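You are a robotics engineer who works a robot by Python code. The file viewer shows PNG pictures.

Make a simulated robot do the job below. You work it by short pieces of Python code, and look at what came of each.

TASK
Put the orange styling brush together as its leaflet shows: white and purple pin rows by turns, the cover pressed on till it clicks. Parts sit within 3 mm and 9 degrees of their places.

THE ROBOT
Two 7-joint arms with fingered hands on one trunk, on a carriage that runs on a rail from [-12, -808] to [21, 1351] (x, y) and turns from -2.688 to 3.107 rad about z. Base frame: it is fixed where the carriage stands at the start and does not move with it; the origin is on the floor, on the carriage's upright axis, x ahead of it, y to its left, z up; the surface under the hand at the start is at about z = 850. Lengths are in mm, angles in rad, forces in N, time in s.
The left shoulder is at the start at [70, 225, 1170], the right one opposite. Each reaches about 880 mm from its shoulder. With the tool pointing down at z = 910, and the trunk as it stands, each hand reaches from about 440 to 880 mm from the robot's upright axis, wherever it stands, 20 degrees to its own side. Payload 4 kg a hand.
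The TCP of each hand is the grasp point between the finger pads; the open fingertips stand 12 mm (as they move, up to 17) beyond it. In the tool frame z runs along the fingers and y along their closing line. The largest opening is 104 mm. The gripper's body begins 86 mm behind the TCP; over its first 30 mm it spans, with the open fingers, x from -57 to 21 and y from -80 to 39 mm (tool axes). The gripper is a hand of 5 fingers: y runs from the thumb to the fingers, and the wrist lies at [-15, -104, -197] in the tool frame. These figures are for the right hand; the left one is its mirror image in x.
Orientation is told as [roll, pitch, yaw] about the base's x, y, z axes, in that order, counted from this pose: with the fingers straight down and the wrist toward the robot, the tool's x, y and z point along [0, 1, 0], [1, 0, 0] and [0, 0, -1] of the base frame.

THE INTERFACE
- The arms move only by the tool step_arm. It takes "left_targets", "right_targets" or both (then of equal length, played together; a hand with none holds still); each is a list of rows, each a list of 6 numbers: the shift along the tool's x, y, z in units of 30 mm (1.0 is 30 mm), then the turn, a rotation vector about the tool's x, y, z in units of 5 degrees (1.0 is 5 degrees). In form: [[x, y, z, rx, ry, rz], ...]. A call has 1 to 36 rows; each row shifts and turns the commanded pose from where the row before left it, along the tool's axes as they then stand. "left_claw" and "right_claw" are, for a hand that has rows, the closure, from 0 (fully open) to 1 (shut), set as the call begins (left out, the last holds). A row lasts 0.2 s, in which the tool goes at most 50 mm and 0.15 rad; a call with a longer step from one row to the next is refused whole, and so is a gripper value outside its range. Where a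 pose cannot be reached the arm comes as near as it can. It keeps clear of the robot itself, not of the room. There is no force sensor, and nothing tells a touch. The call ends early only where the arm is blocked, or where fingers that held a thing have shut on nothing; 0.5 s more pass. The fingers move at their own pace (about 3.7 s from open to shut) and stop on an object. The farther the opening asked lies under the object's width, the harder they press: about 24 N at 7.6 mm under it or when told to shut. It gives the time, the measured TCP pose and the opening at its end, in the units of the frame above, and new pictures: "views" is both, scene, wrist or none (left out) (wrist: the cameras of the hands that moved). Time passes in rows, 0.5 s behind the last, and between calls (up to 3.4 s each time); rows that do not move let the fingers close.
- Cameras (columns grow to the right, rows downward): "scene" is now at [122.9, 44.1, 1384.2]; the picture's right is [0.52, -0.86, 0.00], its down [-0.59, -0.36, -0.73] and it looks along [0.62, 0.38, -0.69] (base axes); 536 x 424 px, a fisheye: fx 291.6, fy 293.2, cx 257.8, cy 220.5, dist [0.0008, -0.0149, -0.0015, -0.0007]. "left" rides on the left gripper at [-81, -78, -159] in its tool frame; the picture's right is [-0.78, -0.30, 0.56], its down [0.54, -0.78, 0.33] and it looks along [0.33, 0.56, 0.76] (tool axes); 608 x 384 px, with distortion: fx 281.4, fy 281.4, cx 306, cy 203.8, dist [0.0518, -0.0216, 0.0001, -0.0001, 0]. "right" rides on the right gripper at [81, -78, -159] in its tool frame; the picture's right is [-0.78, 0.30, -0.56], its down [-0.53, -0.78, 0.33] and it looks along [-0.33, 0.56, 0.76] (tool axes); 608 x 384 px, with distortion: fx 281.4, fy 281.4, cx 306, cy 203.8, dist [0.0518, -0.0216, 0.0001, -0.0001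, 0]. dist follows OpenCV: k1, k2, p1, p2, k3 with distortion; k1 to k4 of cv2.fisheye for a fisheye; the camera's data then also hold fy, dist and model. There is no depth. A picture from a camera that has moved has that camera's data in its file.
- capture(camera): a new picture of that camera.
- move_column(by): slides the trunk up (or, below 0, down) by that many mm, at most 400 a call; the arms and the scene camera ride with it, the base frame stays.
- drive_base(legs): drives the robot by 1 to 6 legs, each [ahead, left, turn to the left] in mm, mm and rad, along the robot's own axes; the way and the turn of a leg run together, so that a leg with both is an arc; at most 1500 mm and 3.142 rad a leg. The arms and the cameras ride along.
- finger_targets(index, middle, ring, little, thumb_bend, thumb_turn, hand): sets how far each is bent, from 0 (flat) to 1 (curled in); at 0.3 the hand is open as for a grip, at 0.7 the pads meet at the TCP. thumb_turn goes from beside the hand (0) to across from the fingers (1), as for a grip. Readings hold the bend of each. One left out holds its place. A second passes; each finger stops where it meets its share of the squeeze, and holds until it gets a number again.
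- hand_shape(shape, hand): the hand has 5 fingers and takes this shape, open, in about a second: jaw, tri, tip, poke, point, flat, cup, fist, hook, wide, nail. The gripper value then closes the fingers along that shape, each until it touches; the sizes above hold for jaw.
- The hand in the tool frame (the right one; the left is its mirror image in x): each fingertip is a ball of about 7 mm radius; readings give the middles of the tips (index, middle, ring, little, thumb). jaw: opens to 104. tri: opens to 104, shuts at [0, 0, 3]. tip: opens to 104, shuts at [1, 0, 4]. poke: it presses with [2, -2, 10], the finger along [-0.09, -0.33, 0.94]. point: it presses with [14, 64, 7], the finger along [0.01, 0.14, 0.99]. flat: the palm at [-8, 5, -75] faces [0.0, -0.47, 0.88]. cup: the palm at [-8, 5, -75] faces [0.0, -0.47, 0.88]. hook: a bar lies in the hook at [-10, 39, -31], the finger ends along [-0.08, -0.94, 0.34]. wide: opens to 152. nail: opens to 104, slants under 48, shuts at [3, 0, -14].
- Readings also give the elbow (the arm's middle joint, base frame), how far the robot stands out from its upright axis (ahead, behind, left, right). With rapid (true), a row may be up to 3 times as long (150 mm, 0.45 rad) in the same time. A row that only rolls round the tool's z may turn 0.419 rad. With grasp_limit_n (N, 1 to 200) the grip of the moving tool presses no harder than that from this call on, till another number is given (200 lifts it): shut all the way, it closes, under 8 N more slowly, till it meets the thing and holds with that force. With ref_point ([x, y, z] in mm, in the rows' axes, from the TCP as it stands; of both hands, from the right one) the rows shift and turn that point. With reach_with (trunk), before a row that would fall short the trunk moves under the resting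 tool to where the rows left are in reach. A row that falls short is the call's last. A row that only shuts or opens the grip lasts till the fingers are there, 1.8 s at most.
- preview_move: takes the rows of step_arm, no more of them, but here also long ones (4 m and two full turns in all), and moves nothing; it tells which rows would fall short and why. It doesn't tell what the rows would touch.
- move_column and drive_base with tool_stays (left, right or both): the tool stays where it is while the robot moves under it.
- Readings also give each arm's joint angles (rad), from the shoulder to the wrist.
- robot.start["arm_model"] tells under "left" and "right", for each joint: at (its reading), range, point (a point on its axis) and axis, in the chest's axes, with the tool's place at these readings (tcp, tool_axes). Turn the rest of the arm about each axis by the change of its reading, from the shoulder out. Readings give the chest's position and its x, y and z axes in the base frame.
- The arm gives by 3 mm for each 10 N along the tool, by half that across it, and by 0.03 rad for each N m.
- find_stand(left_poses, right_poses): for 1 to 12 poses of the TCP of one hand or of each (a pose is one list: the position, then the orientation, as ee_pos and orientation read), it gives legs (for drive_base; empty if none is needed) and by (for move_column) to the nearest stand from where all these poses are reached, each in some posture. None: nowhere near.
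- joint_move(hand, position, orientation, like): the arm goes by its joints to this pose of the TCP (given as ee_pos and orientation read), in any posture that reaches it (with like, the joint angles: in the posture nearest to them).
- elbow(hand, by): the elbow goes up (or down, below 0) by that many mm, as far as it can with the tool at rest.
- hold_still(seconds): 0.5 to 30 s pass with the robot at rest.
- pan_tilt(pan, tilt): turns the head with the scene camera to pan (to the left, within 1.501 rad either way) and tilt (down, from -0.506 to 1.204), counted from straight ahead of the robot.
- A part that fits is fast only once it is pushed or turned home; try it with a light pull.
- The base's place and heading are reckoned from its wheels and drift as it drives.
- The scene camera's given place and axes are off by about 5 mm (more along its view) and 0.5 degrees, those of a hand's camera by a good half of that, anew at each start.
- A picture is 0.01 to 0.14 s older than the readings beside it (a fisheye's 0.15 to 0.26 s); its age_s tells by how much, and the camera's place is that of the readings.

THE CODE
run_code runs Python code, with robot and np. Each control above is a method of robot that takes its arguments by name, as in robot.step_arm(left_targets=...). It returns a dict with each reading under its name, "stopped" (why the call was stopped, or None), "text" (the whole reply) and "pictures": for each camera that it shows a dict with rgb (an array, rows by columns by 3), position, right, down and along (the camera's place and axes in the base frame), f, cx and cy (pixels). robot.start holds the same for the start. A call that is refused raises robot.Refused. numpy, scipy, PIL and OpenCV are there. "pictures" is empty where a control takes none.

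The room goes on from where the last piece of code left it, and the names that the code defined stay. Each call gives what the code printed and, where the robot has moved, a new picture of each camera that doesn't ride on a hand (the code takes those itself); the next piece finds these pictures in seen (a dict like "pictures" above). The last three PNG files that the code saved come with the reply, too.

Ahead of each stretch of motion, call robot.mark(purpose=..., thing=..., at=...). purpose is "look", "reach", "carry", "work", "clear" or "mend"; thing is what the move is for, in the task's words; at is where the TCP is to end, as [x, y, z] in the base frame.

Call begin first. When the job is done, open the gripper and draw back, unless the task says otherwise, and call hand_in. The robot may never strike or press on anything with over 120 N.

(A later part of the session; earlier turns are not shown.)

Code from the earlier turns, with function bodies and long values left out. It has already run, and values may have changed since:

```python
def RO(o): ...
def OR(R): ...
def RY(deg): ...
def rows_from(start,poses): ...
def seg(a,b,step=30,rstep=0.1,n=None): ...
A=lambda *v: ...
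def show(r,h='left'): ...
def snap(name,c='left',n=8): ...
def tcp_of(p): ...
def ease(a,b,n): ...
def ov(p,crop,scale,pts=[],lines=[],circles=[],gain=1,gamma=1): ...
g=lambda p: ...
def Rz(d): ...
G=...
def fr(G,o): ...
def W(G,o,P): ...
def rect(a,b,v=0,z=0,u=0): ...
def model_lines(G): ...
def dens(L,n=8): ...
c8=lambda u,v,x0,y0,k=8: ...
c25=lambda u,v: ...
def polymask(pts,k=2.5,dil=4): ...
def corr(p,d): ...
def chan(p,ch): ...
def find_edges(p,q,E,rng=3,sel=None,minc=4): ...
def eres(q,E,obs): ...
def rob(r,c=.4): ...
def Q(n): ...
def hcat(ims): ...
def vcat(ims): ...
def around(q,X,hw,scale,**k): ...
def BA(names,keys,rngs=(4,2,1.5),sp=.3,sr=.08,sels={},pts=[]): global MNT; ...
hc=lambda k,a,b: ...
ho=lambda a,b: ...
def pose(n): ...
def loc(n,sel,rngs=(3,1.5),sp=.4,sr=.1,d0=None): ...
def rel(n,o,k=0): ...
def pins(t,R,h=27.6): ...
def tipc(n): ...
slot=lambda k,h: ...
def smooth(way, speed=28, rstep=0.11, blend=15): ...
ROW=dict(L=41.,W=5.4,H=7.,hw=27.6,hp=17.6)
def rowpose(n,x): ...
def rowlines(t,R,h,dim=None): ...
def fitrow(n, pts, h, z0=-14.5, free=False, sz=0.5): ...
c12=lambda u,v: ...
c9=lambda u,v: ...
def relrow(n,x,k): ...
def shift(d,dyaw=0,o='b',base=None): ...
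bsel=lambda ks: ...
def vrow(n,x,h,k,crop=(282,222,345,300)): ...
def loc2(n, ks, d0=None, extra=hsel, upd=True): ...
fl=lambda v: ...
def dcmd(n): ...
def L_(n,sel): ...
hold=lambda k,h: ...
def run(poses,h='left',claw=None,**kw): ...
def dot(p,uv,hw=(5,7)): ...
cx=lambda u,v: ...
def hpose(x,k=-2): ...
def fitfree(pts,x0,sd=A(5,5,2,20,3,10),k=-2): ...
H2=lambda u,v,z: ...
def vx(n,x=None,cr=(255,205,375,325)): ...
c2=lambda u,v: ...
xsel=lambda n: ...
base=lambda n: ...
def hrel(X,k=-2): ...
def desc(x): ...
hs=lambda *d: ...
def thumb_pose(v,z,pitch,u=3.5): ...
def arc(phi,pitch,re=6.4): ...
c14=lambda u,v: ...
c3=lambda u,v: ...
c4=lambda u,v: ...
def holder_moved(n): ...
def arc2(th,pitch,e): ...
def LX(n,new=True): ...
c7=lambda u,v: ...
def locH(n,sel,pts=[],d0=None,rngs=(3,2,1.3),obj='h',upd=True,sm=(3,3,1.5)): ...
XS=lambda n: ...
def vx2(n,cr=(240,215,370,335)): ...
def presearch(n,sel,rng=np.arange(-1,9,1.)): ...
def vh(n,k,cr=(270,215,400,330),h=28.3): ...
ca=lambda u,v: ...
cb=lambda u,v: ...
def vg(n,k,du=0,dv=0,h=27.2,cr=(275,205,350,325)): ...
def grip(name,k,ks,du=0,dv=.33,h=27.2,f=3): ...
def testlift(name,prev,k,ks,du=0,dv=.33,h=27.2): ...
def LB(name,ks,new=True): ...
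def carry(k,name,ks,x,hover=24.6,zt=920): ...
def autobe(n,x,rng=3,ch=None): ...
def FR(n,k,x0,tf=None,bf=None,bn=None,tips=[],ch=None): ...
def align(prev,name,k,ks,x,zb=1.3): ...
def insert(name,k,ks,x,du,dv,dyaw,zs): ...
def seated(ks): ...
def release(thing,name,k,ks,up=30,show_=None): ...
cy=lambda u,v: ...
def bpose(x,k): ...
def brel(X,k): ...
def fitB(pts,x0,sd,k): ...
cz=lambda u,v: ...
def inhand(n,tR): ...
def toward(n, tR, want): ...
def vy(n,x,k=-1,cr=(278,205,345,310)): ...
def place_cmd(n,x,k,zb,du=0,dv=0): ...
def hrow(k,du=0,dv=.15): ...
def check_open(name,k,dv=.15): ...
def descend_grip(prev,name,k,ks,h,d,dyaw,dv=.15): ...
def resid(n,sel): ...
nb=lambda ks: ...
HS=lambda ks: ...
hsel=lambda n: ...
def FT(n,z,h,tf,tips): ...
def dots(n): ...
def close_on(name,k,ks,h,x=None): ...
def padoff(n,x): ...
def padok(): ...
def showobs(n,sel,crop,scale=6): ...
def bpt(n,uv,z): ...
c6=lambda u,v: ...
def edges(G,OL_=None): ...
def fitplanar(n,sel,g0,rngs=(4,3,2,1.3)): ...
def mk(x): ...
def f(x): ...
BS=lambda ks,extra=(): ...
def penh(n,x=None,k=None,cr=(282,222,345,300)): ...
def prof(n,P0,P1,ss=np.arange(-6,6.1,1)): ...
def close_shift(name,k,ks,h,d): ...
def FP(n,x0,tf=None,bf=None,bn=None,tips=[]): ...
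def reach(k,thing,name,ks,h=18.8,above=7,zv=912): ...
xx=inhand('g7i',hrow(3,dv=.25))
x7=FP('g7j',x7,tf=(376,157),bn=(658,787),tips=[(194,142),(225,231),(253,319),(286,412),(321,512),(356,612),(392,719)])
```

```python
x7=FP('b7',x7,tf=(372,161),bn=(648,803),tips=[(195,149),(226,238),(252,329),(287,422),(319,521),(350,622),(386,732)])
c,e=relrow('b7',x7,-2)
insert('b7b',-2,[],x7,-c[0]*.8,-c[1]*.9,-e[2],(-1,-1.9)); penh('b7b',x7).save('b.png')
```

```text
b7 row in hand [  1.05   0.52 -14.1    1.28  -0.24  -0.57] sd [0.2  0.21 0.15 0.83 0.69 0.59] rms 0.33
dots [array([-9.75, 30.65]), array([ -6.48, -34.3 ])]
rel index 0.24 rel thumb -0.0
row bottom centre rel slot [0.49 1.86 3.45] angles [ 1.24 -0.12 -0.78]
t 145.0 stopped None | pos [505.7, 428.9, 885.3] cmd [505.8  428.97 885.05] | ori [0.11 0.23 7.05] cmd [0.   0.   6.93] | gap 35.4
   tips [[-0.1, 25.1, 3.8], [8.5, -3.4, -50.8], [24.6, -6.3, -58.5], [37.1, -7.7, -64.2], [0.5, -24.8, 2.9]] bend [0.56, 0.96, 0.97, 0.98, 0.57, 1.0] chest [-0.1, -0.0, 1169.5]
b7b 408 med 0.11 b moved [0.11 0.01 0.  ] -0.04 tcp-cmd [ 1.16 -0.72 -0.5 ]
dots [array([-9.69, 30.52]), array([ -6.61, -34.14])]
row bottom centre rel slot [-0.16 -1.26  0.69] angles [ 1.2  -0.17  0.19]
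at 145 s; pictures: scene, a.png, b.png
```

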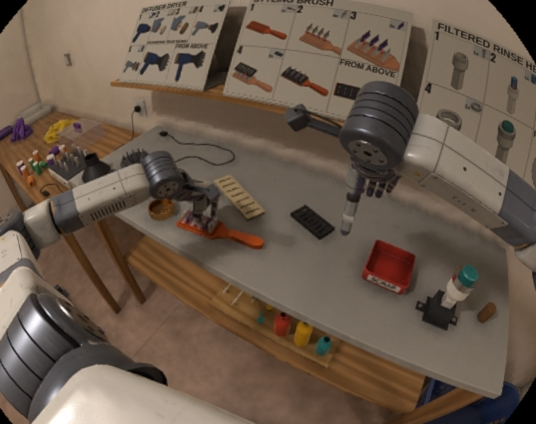

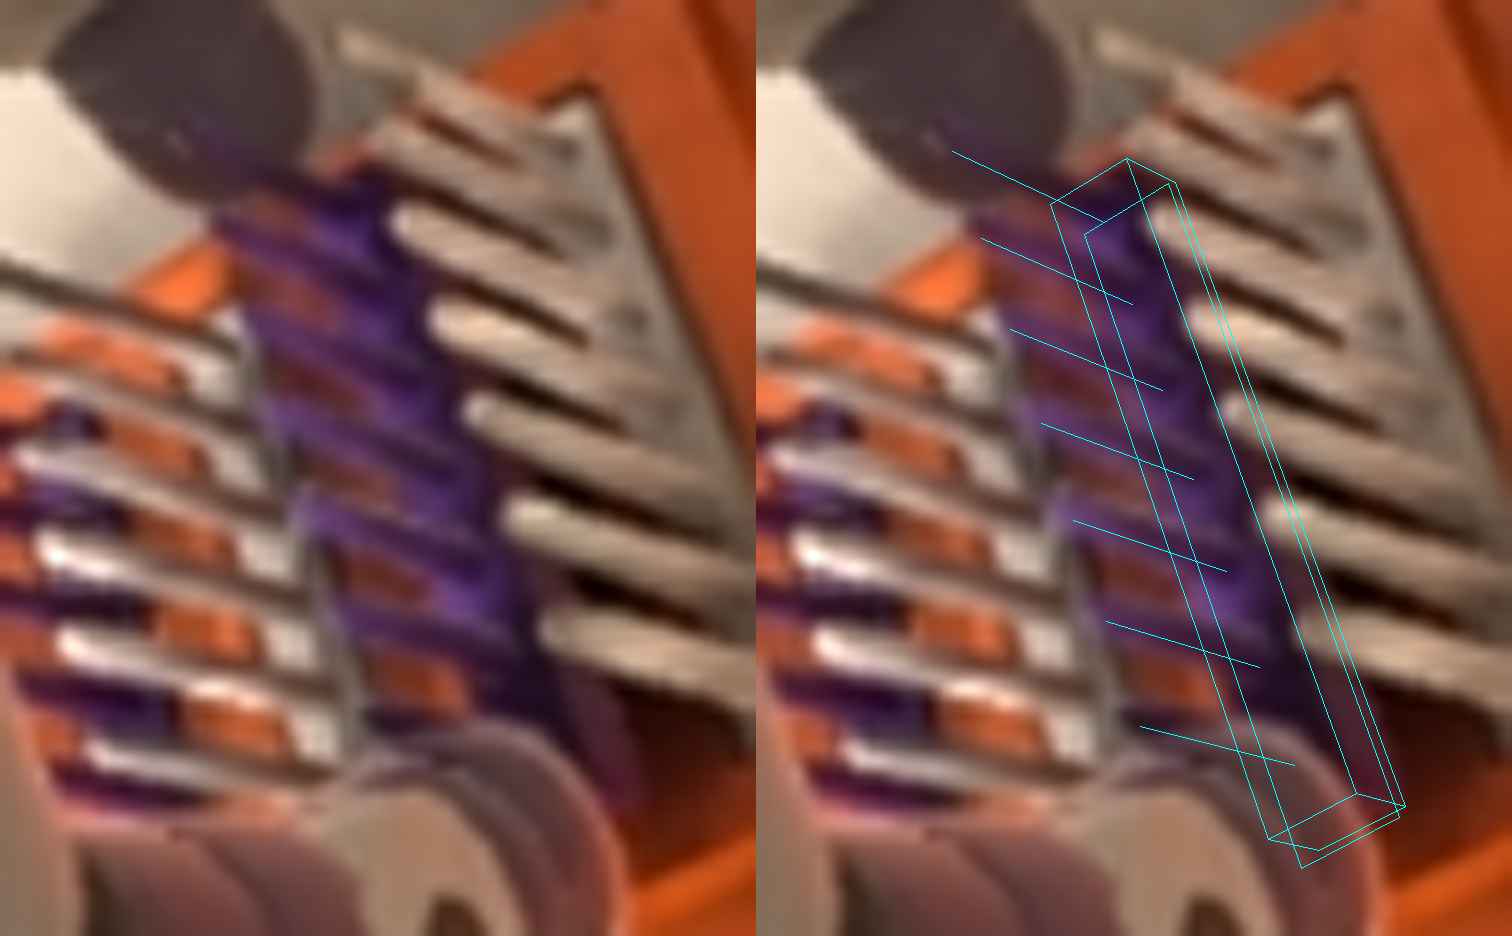

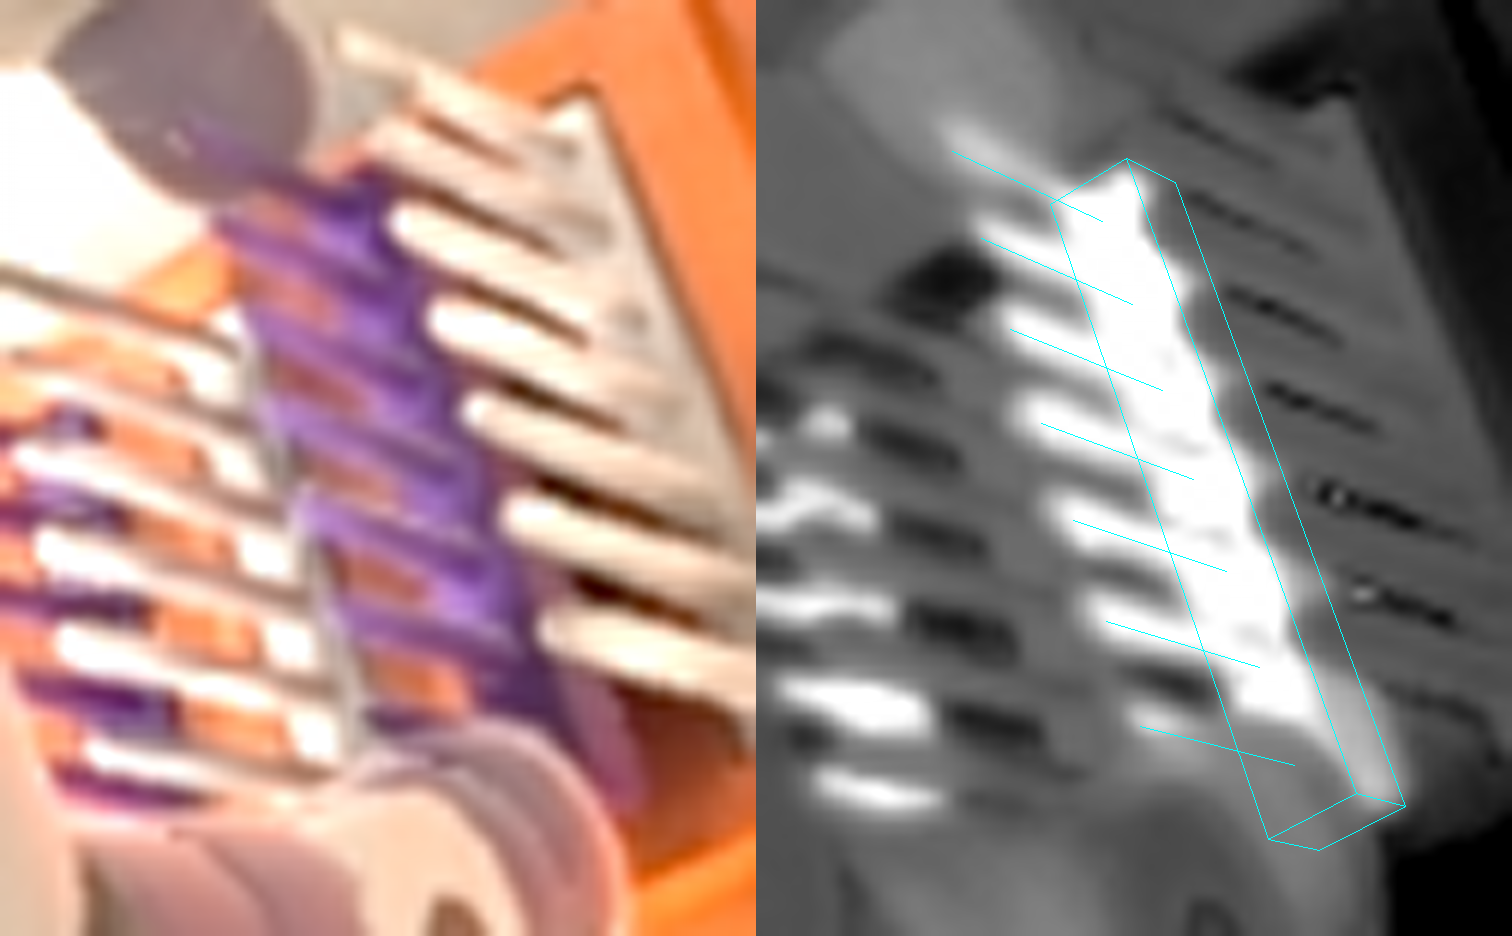

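```python
x7=FP('b7b',x7,tf=(372,159),bn=(642,801),tips=[(192,135),(226,222),(256,314),(280,409),(312,508),(346,610),(384,718)])
c,e=relrow('b7b',x7,-2)
insert('b7c',-2,[],x7,0,.45,0,(0,)); penh('b7c',x7).save('b.png')
```

```text
b7b row in hand [  1.46   0.61 -14.1    2.06   0.81  -0.55] sd [0.2  0.2  0.15 0.83 0.73 0.64] rms 0.5
dots [array([-9.69, 30.52]), array([ -6.61, -34.14])]
rel index 0.14 rel thumb 0.08
row bottom centre rel slot [ 0.14 -1.08  0.7 ] angles [1.97 0.88 0.21]
t 145.4 stopped None | pos [504.0, 429.5, 886.0] cmd [505.75 429.42 885.05] | ori [0.23 0.23 7.05] cmd [0.   0.   6.93] | gap 35.5
   tips [[-0.1, 25.1, 3.8], [8.5, -3.4, -50.8], [24.6, -6.3, -58.5], [37.1, -7.7, -64.2], [0.0, -24.9, 2.6]] bend [0.56, 0.96, 0.97, 0.98, 0.56, 1.0] chest [-0.1, -0.1, 1169.5]
b7c 411 med 0.1 b moved [ 0.14 -0.08  0.  ] 0.0 tcp-cmd [ 0.86 -0.38 -0.14]
dots [array([-9.68, 30.35]), array([ -6.77, -34.1 ])]
row bottom centre rel slot [-0.26 -0.16  1.06] angles [2.04 0.89 0.24]
at 145 s; pictures: scene, a.png, b.png
```

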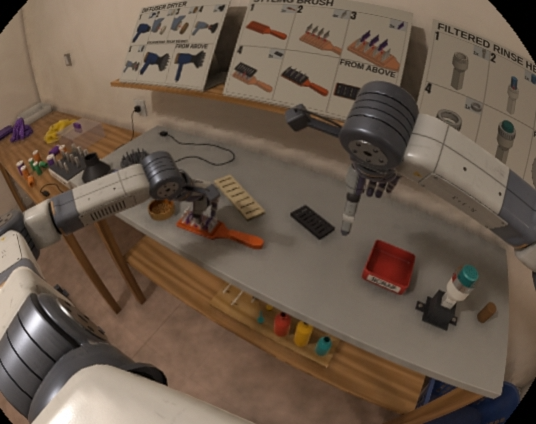

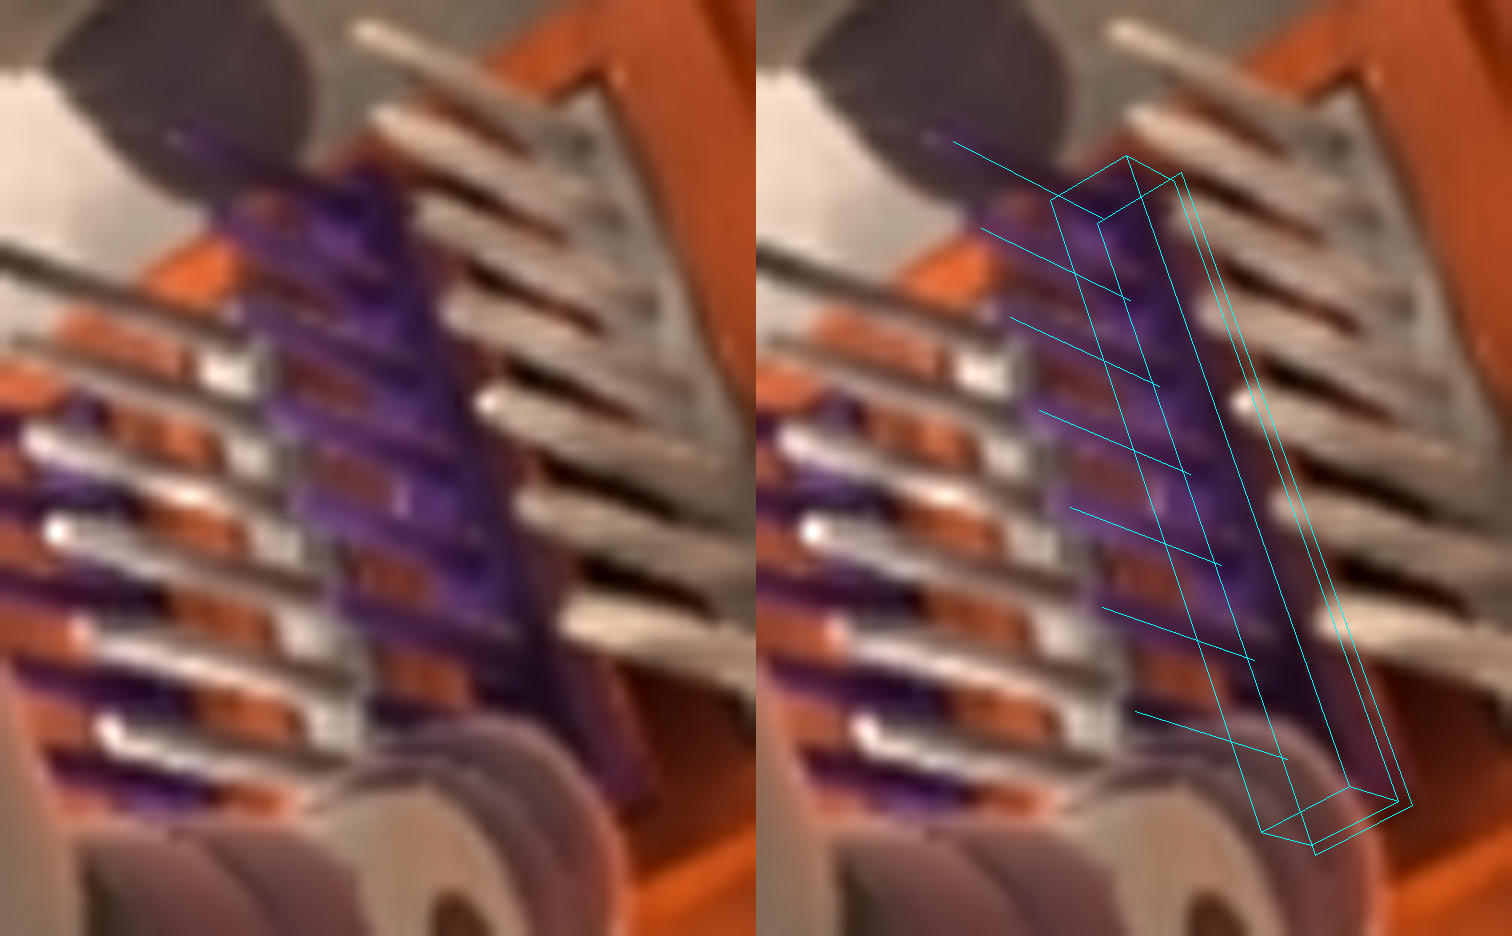

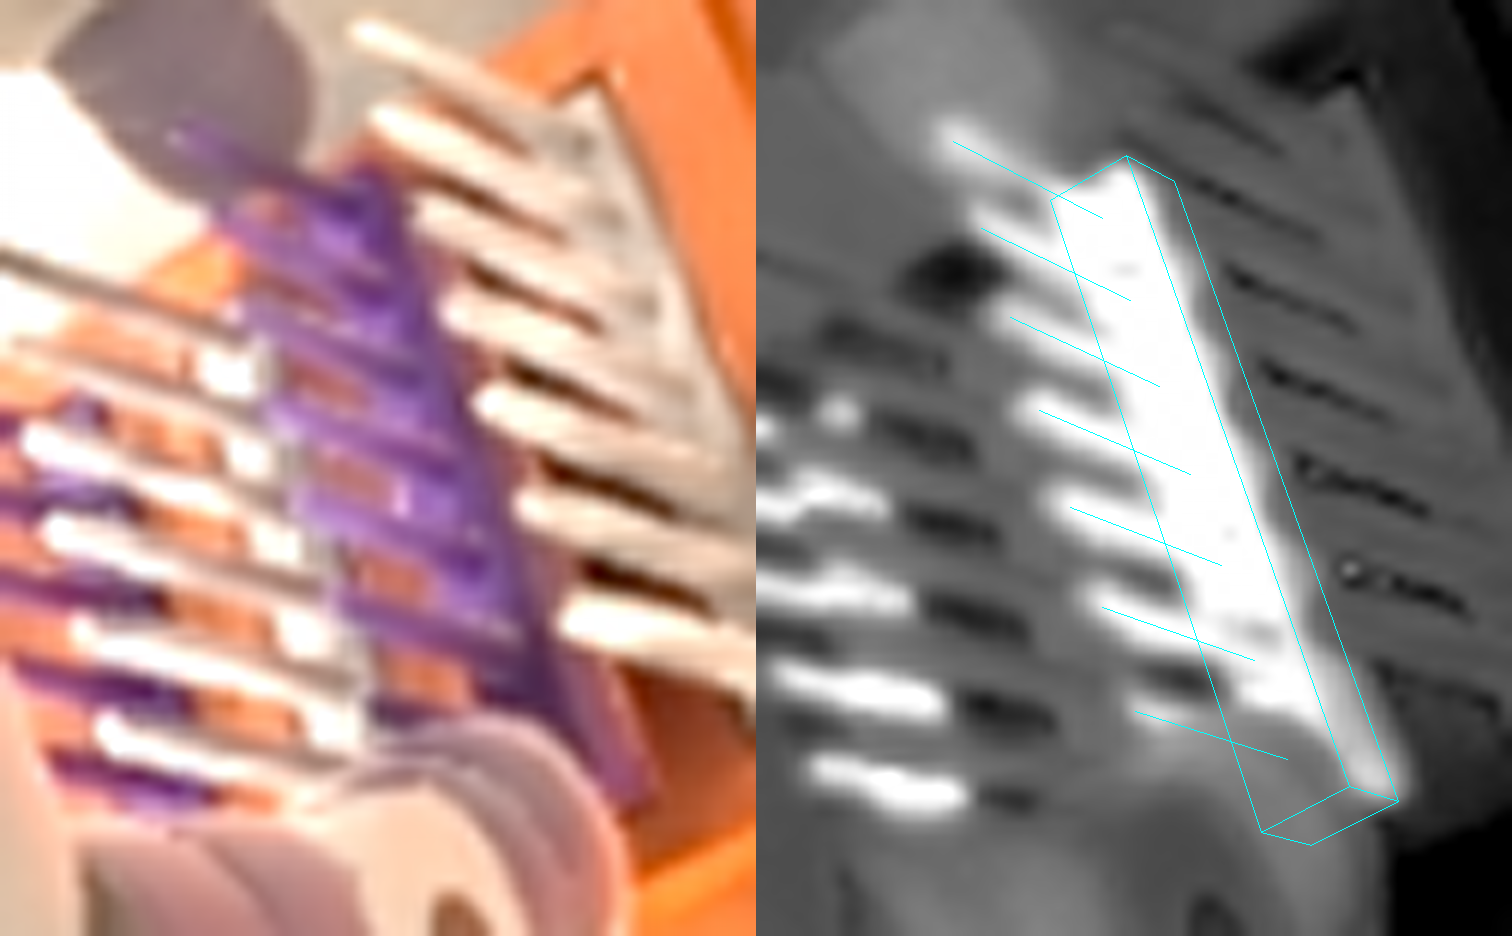

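```python
insert('b7d',-2,[],x7,0,.5,0,(.3,)); penh('b7d',x7).save('b.png')
```

```text
t 145.8 stopped None | pos [506.6, 430.5, 886.7] cmd [505.7  429.92 885.35] | ori [0.23 0.23 7.05] cmd [0.   0.   6.93] | gap 35.5
   tips [[-0.1, 25.1, 3.8], [8.5, -3.4, -50.8], [24.6, -6.3, -58.5], [37.1, -7.7, -64.2], [0.0, -24.9, 2.6]] bend [0.56, 0.96, 0.97, 0.98, 0.56, 1.0] chest [-0.1, -0.1, 1169.5]
b7d 415 med 0.11 b moved [-0.08 -0.03  0.  ] 0.02 tcp-cmd [ 1.59 -0.32 -0.4 ]
dots [array([-9.68, 30.35]), array([ -6.77, -34.11])]
row bottom centre rel slot [0.54 0.34 1.1 ] angles [2.01 0.9  0.24]
at 146 s; pictures: scene, a.png, b.png
```

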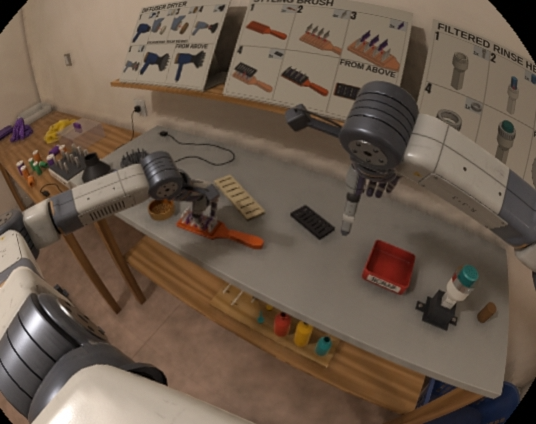

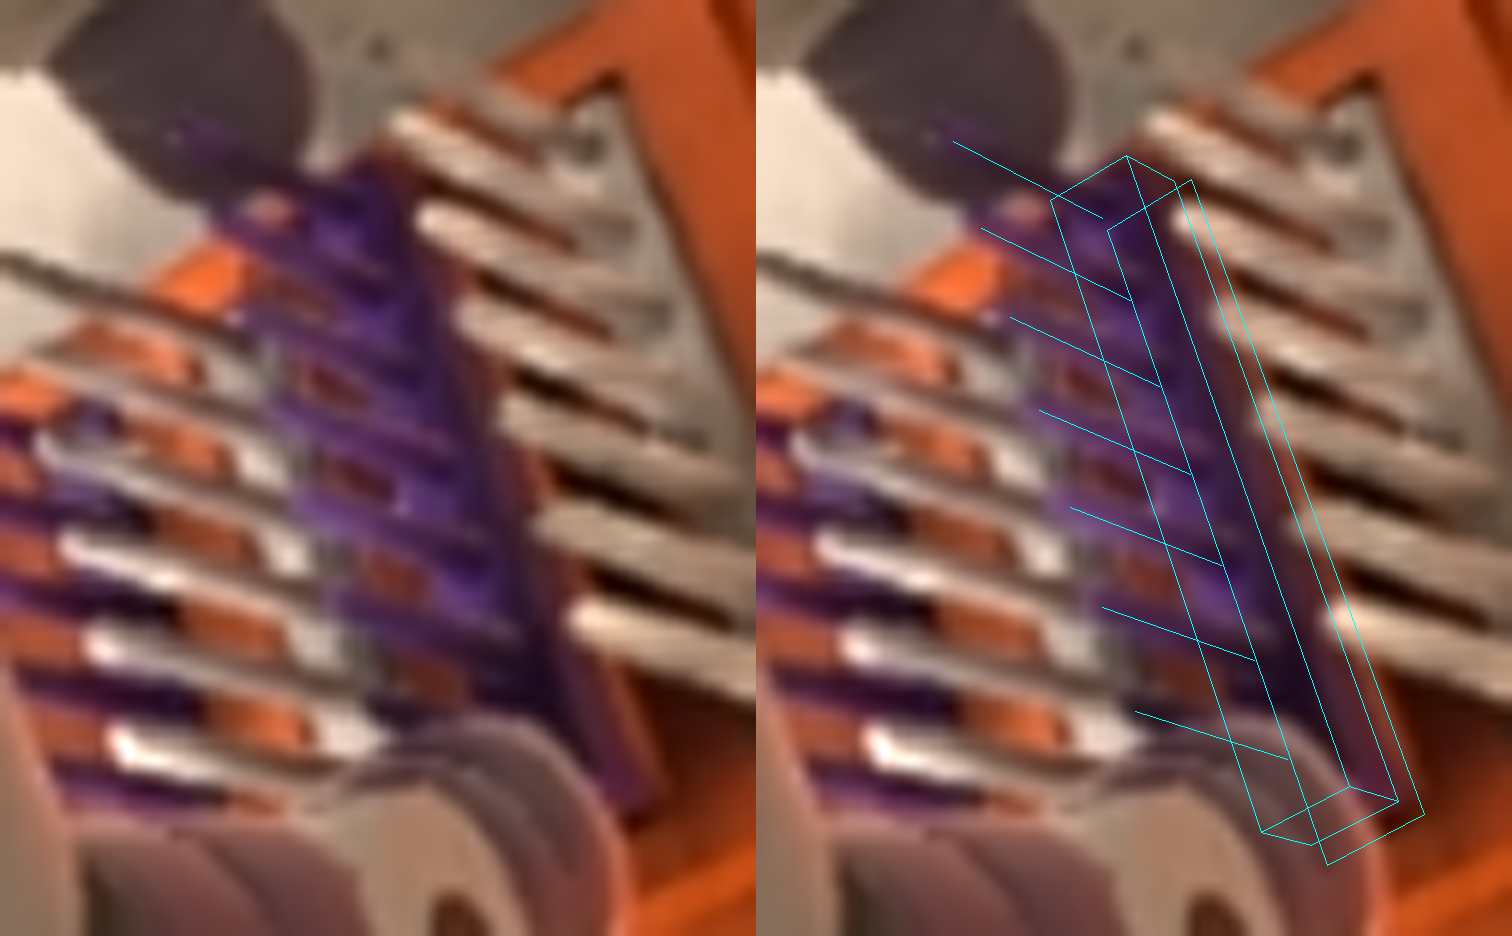

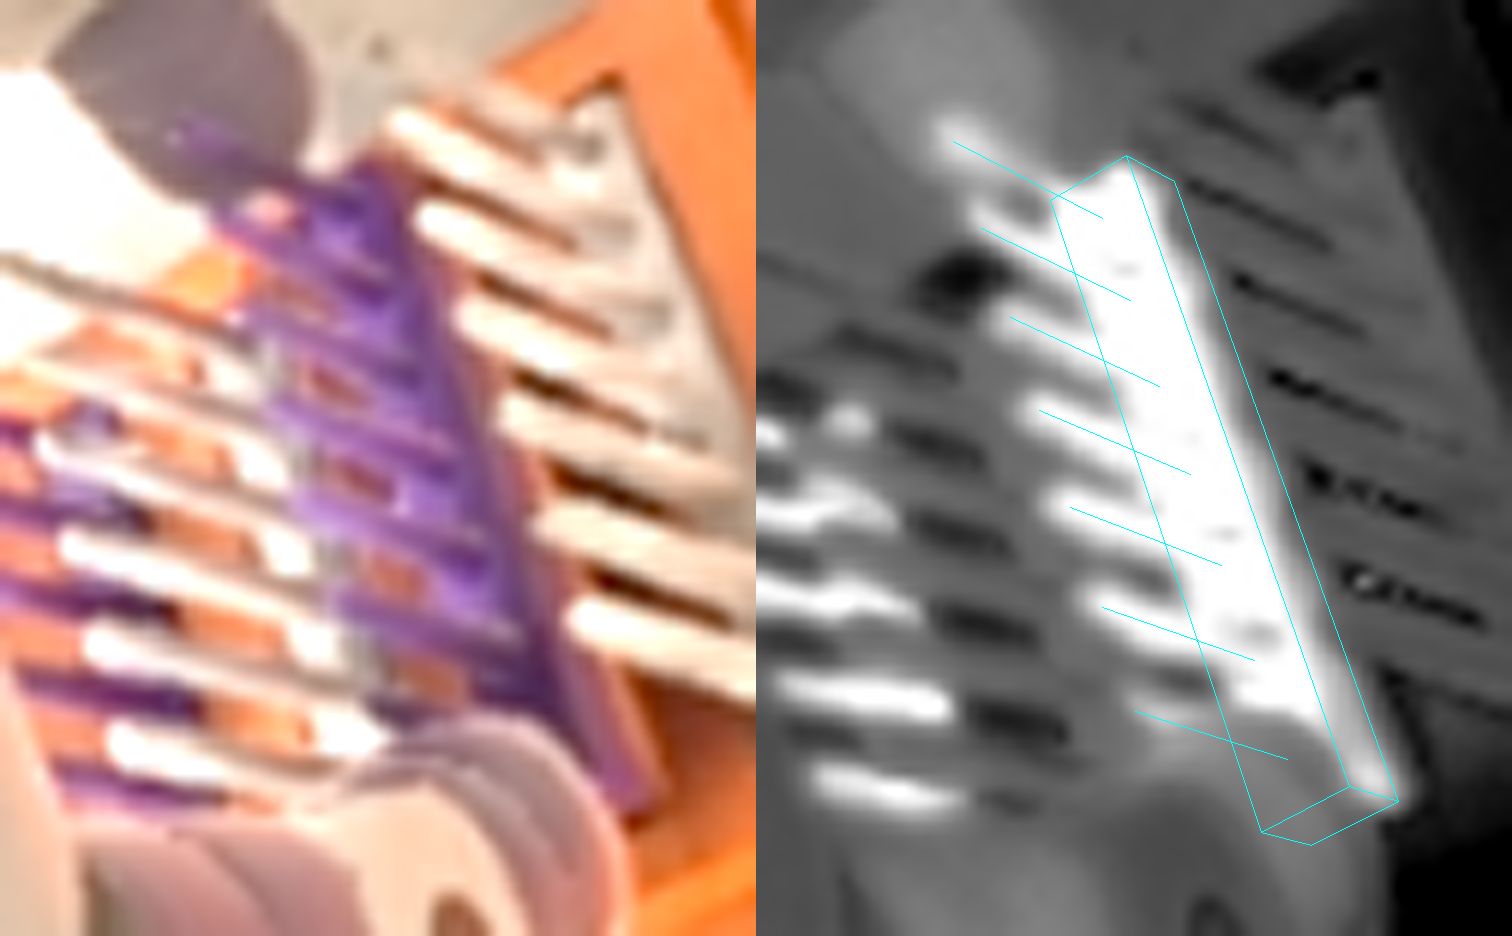

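```python
x7=FP('b7d',x7,tf=(372,157),bn=(652,792),tips=[(192,134),(224,219),(253,314),(280,408),(310,505),(344,603),(382,712)])
c,e=relrow('b7d',x7,-2)
cr=(315,272,350,300)
hcat([ov(Q(n),cr,12,gain=2.6,gamma=.75,lines=[W(G if n[1]=='7' else G,'b',rect(G['bL'],G['bW'],-28))] if n=='b7d' else []) for n in ('b7','b7c','b7d')]).save('a.png')
```

```text
b7d row in hand [  1.56   0.23 -14.09   0.59   1.15   0.22] sd [0.21 0.2  0.15 0.82 0.76 0.65] rms 0.49
dots [array([-9.68, 30.35]), array([ -6.77, -34.11])]
rel index 0.27 rel thumb -0.14
row bottom centre rel slot [ 0.61 -0.2   1.11] angles [0.54 1.24 1.02]
at 146 s; pictures: a.png
```

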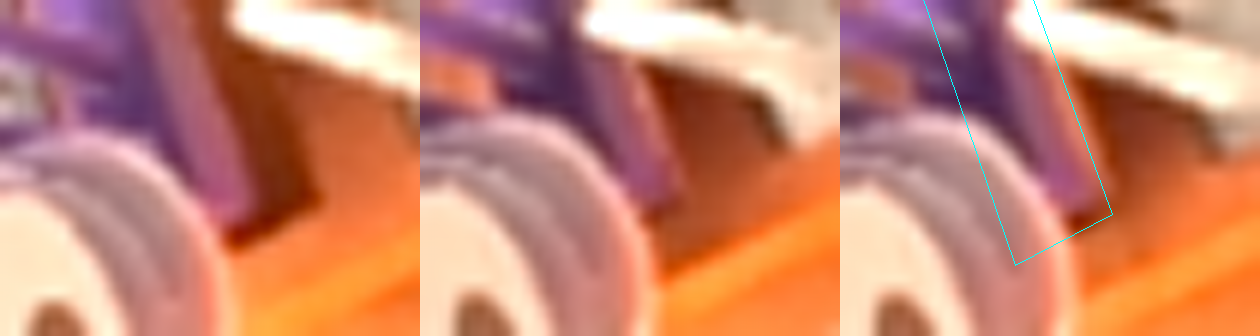

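```python
insert('b7e',-2,[],x7,-.35,.15,-.7,(-.2,-.8)); penh('b7e',x7).save('b.png')
```

```text
t 146.5 stopped None | pos [506.1, 430.5, 886.8] cmd [505.33 430.03 884.55] | ori [0.11 0.11 6.53] cmd [0.   0.   6.23] | gap 35.5
   tips [[-0.1, 25.1, 3.8], [8.5, -3.4, -50.8], [24.6, -6.3, -58.5], [37.1, -7.7, -64.2], [0.0, -24.9, 2.6]] bend [0.56, 0.96, 0.97, 0.98, 0.56, 1.0] chest [-0.2, -0.1, 1169.5]
b7e 410 med 0.1 b moved [0.03 0.06 0.  ] -0.02 tcp-cmd [ 1.55 -0.35  0.33]
dots [array([-9.67, 30.37]), array([ -6.77, -34.11])]
row bottom centre rel slot [ 0.22 -0.15  1.03] angles [0.55 1.18 0.48]
at 147 s; pictures: scene, a.png, b.png
```

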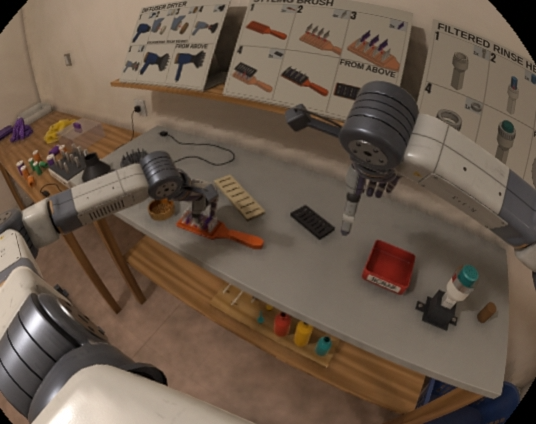

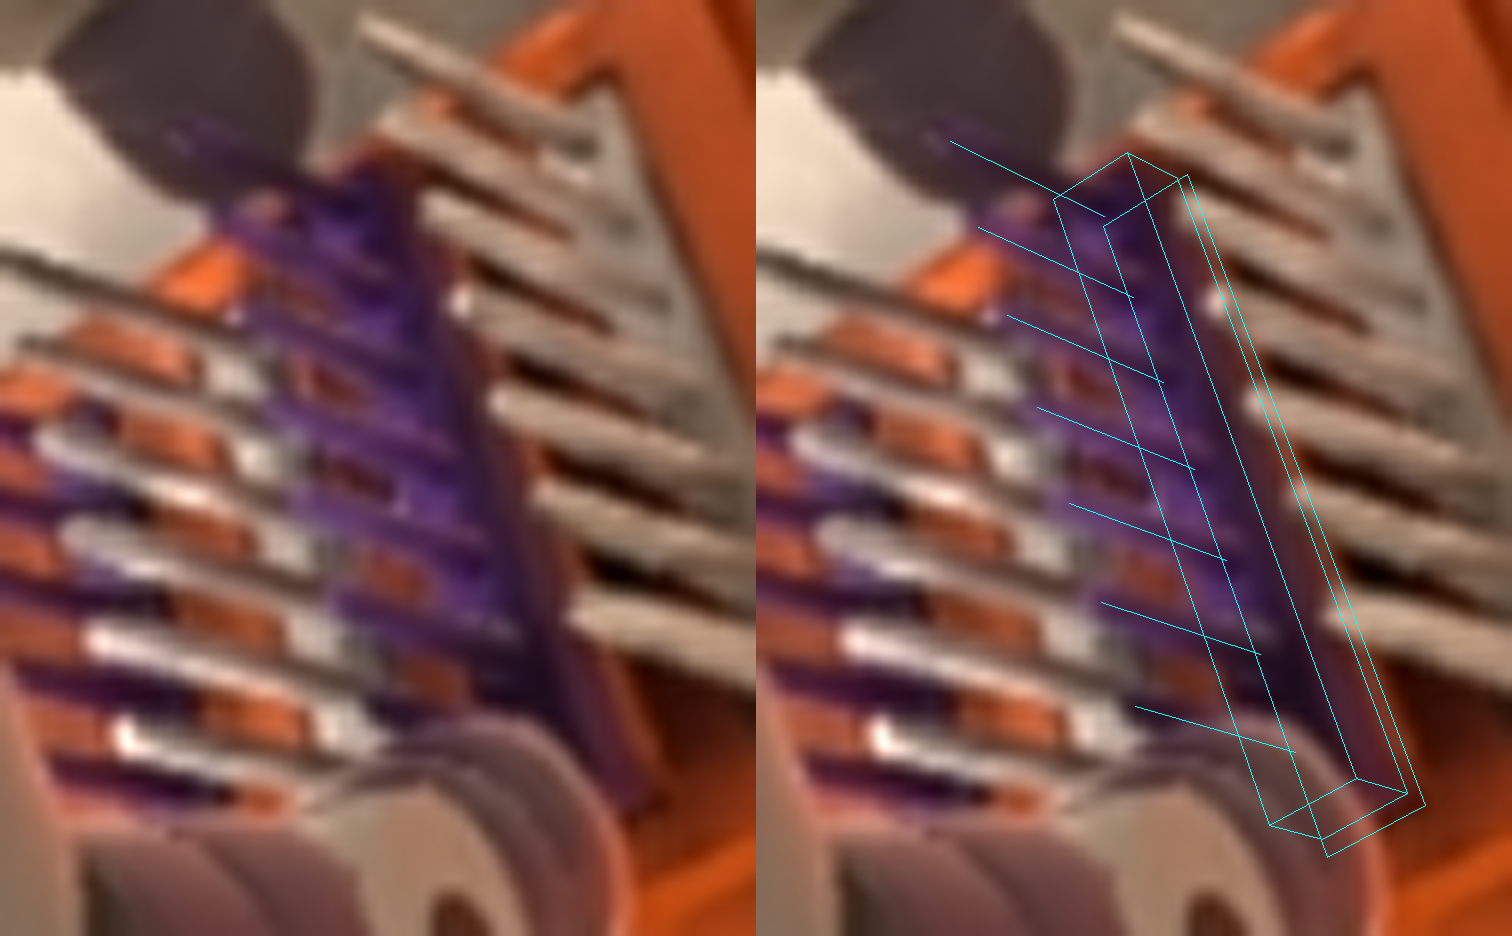

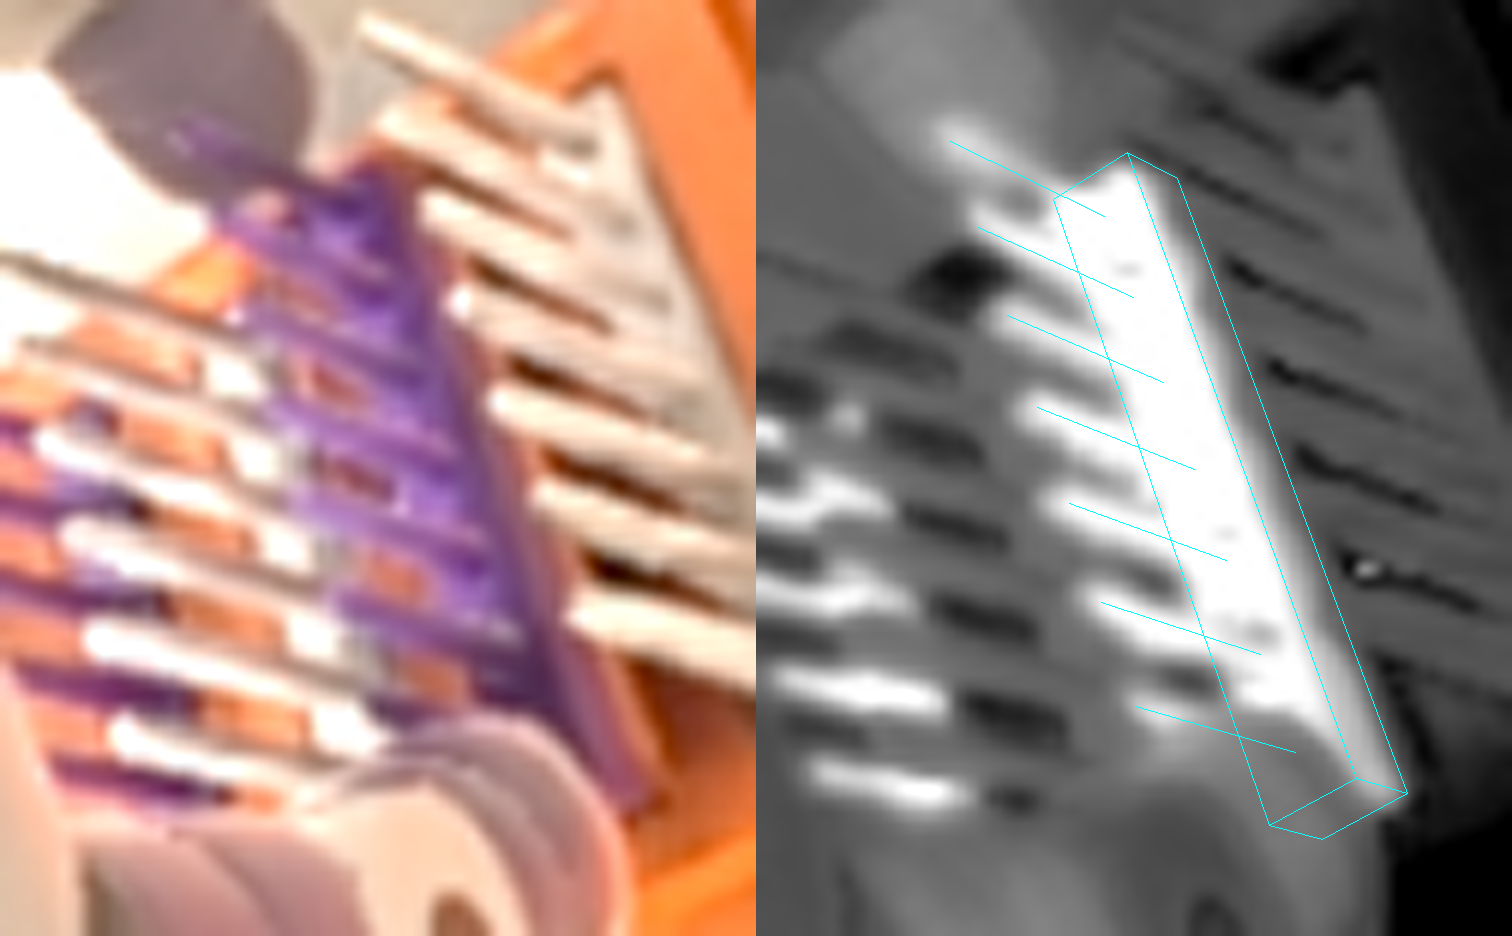

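```python
insert('b7f',-2,[],x7,-.05,.15,-.1,(-.7,-1.5)); penh('b7f',x7).save('b.png')
```

```text
t 147.2 stopped None | pos [505.9, 431.0, 883.3] cmd [505.27 430.17 883.05] | ori [0.11 0.11 6.53] cmd [0.   0.   6.13] | gap 35.5
   tips [[-0.1, 25.1, 3.8], [8.5, -3.4, -50.8], [24.6, -6.3, -58.5], [37.1, -7.7, -64.2], [0.0, -24.9, 2.6]] bend [0.56, 0.96, 0.97, 0.98, 0.56, 1.0] chest [-0.1, -0.1, 1169.5]
b7f 406 med 0.11 b moved [-0.02  0.21  0.  ] -0.04 tcp-cmd [ 1.68 -0.35 -0.11]
dots [array([-9.69, 30.33]), array([ -6.76, -34.1 ])]
row bottom centre rel slot [ 0.31 -0.24 -0.91] angles [0.51 1.27 0.44]
at 147 s; pictures: scene, a.png, b.png
```

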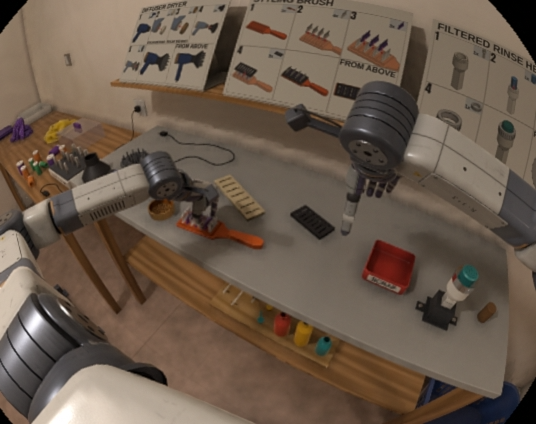

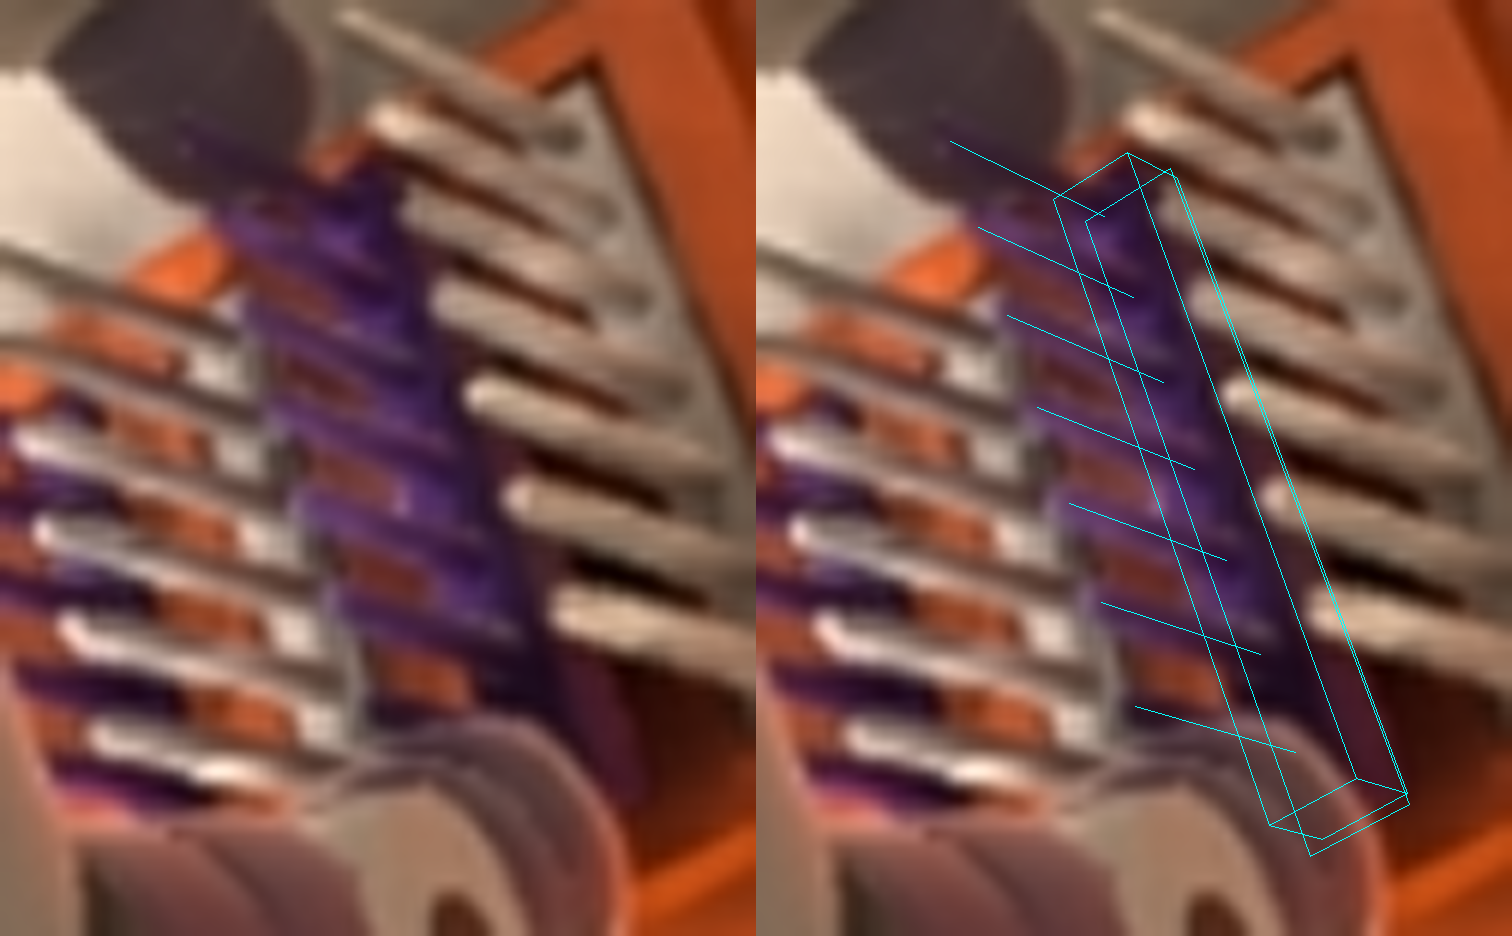

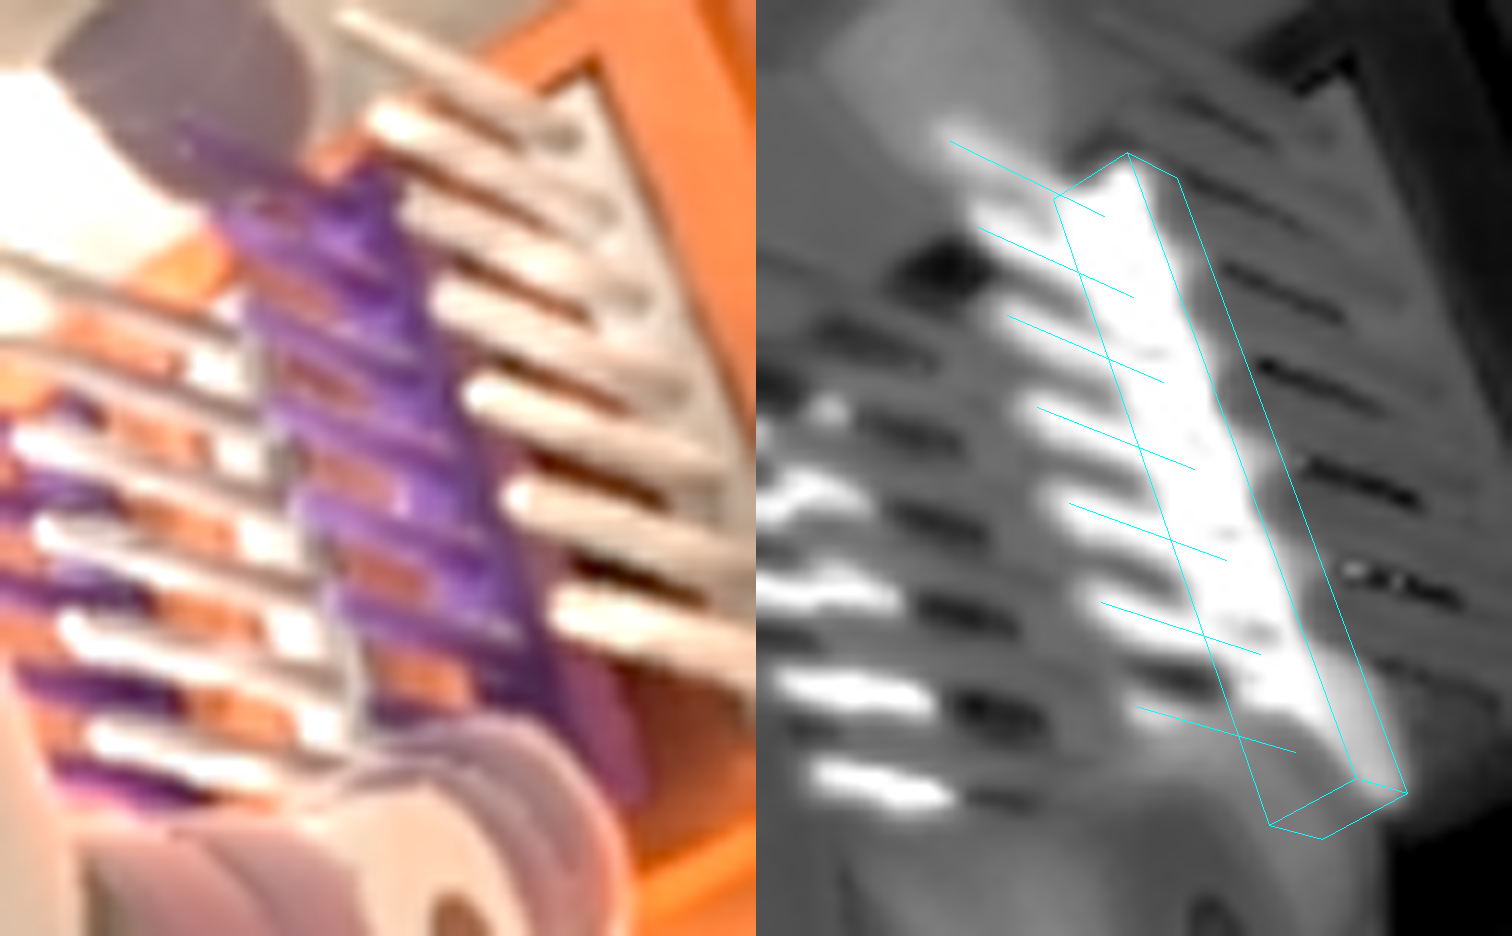

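```python
robot.mark(purpose='work',thing='third purple pin row',at=fl(shift([0,0,-5.4])[0]))
insert('b7g',-2,[],x7,-.1,.15,0,(-1,-2.2))
```

```text
t 148.0 stopped None | pos [505.4, 430.8, 881.2] cmd [505.15 430.31 880.85] | ori [0.23 0.23 6.53] cmd [0.   0.   6.13] | gap 35.5
   tips [[-0.1, 25.1, 3.8], [8.5, -3.4, -50.8], [24.6, -6.3, -58.5], [37.1, -7.7, -64.2], [0.0, -24.9, 2.6]] bend [0.55, 0.96, 0.97, 0.98, 0.56, 1.0] chest [-0.1, -0.1, 1169.5]
b7g 412 med 0.1 b moved [-0.65  0.15  0.  ] 0.03 tcp-cmd [ 0.69  0.12 -0.22]
dots [array([-9.69, 30.38]), array([ -6.76, -34.03])]
row bottom centre rel slot [-0.1   0.37 -3.22] angles [0.61 1.31 0.36]
at 148 s; pictures: scene, a.png
```

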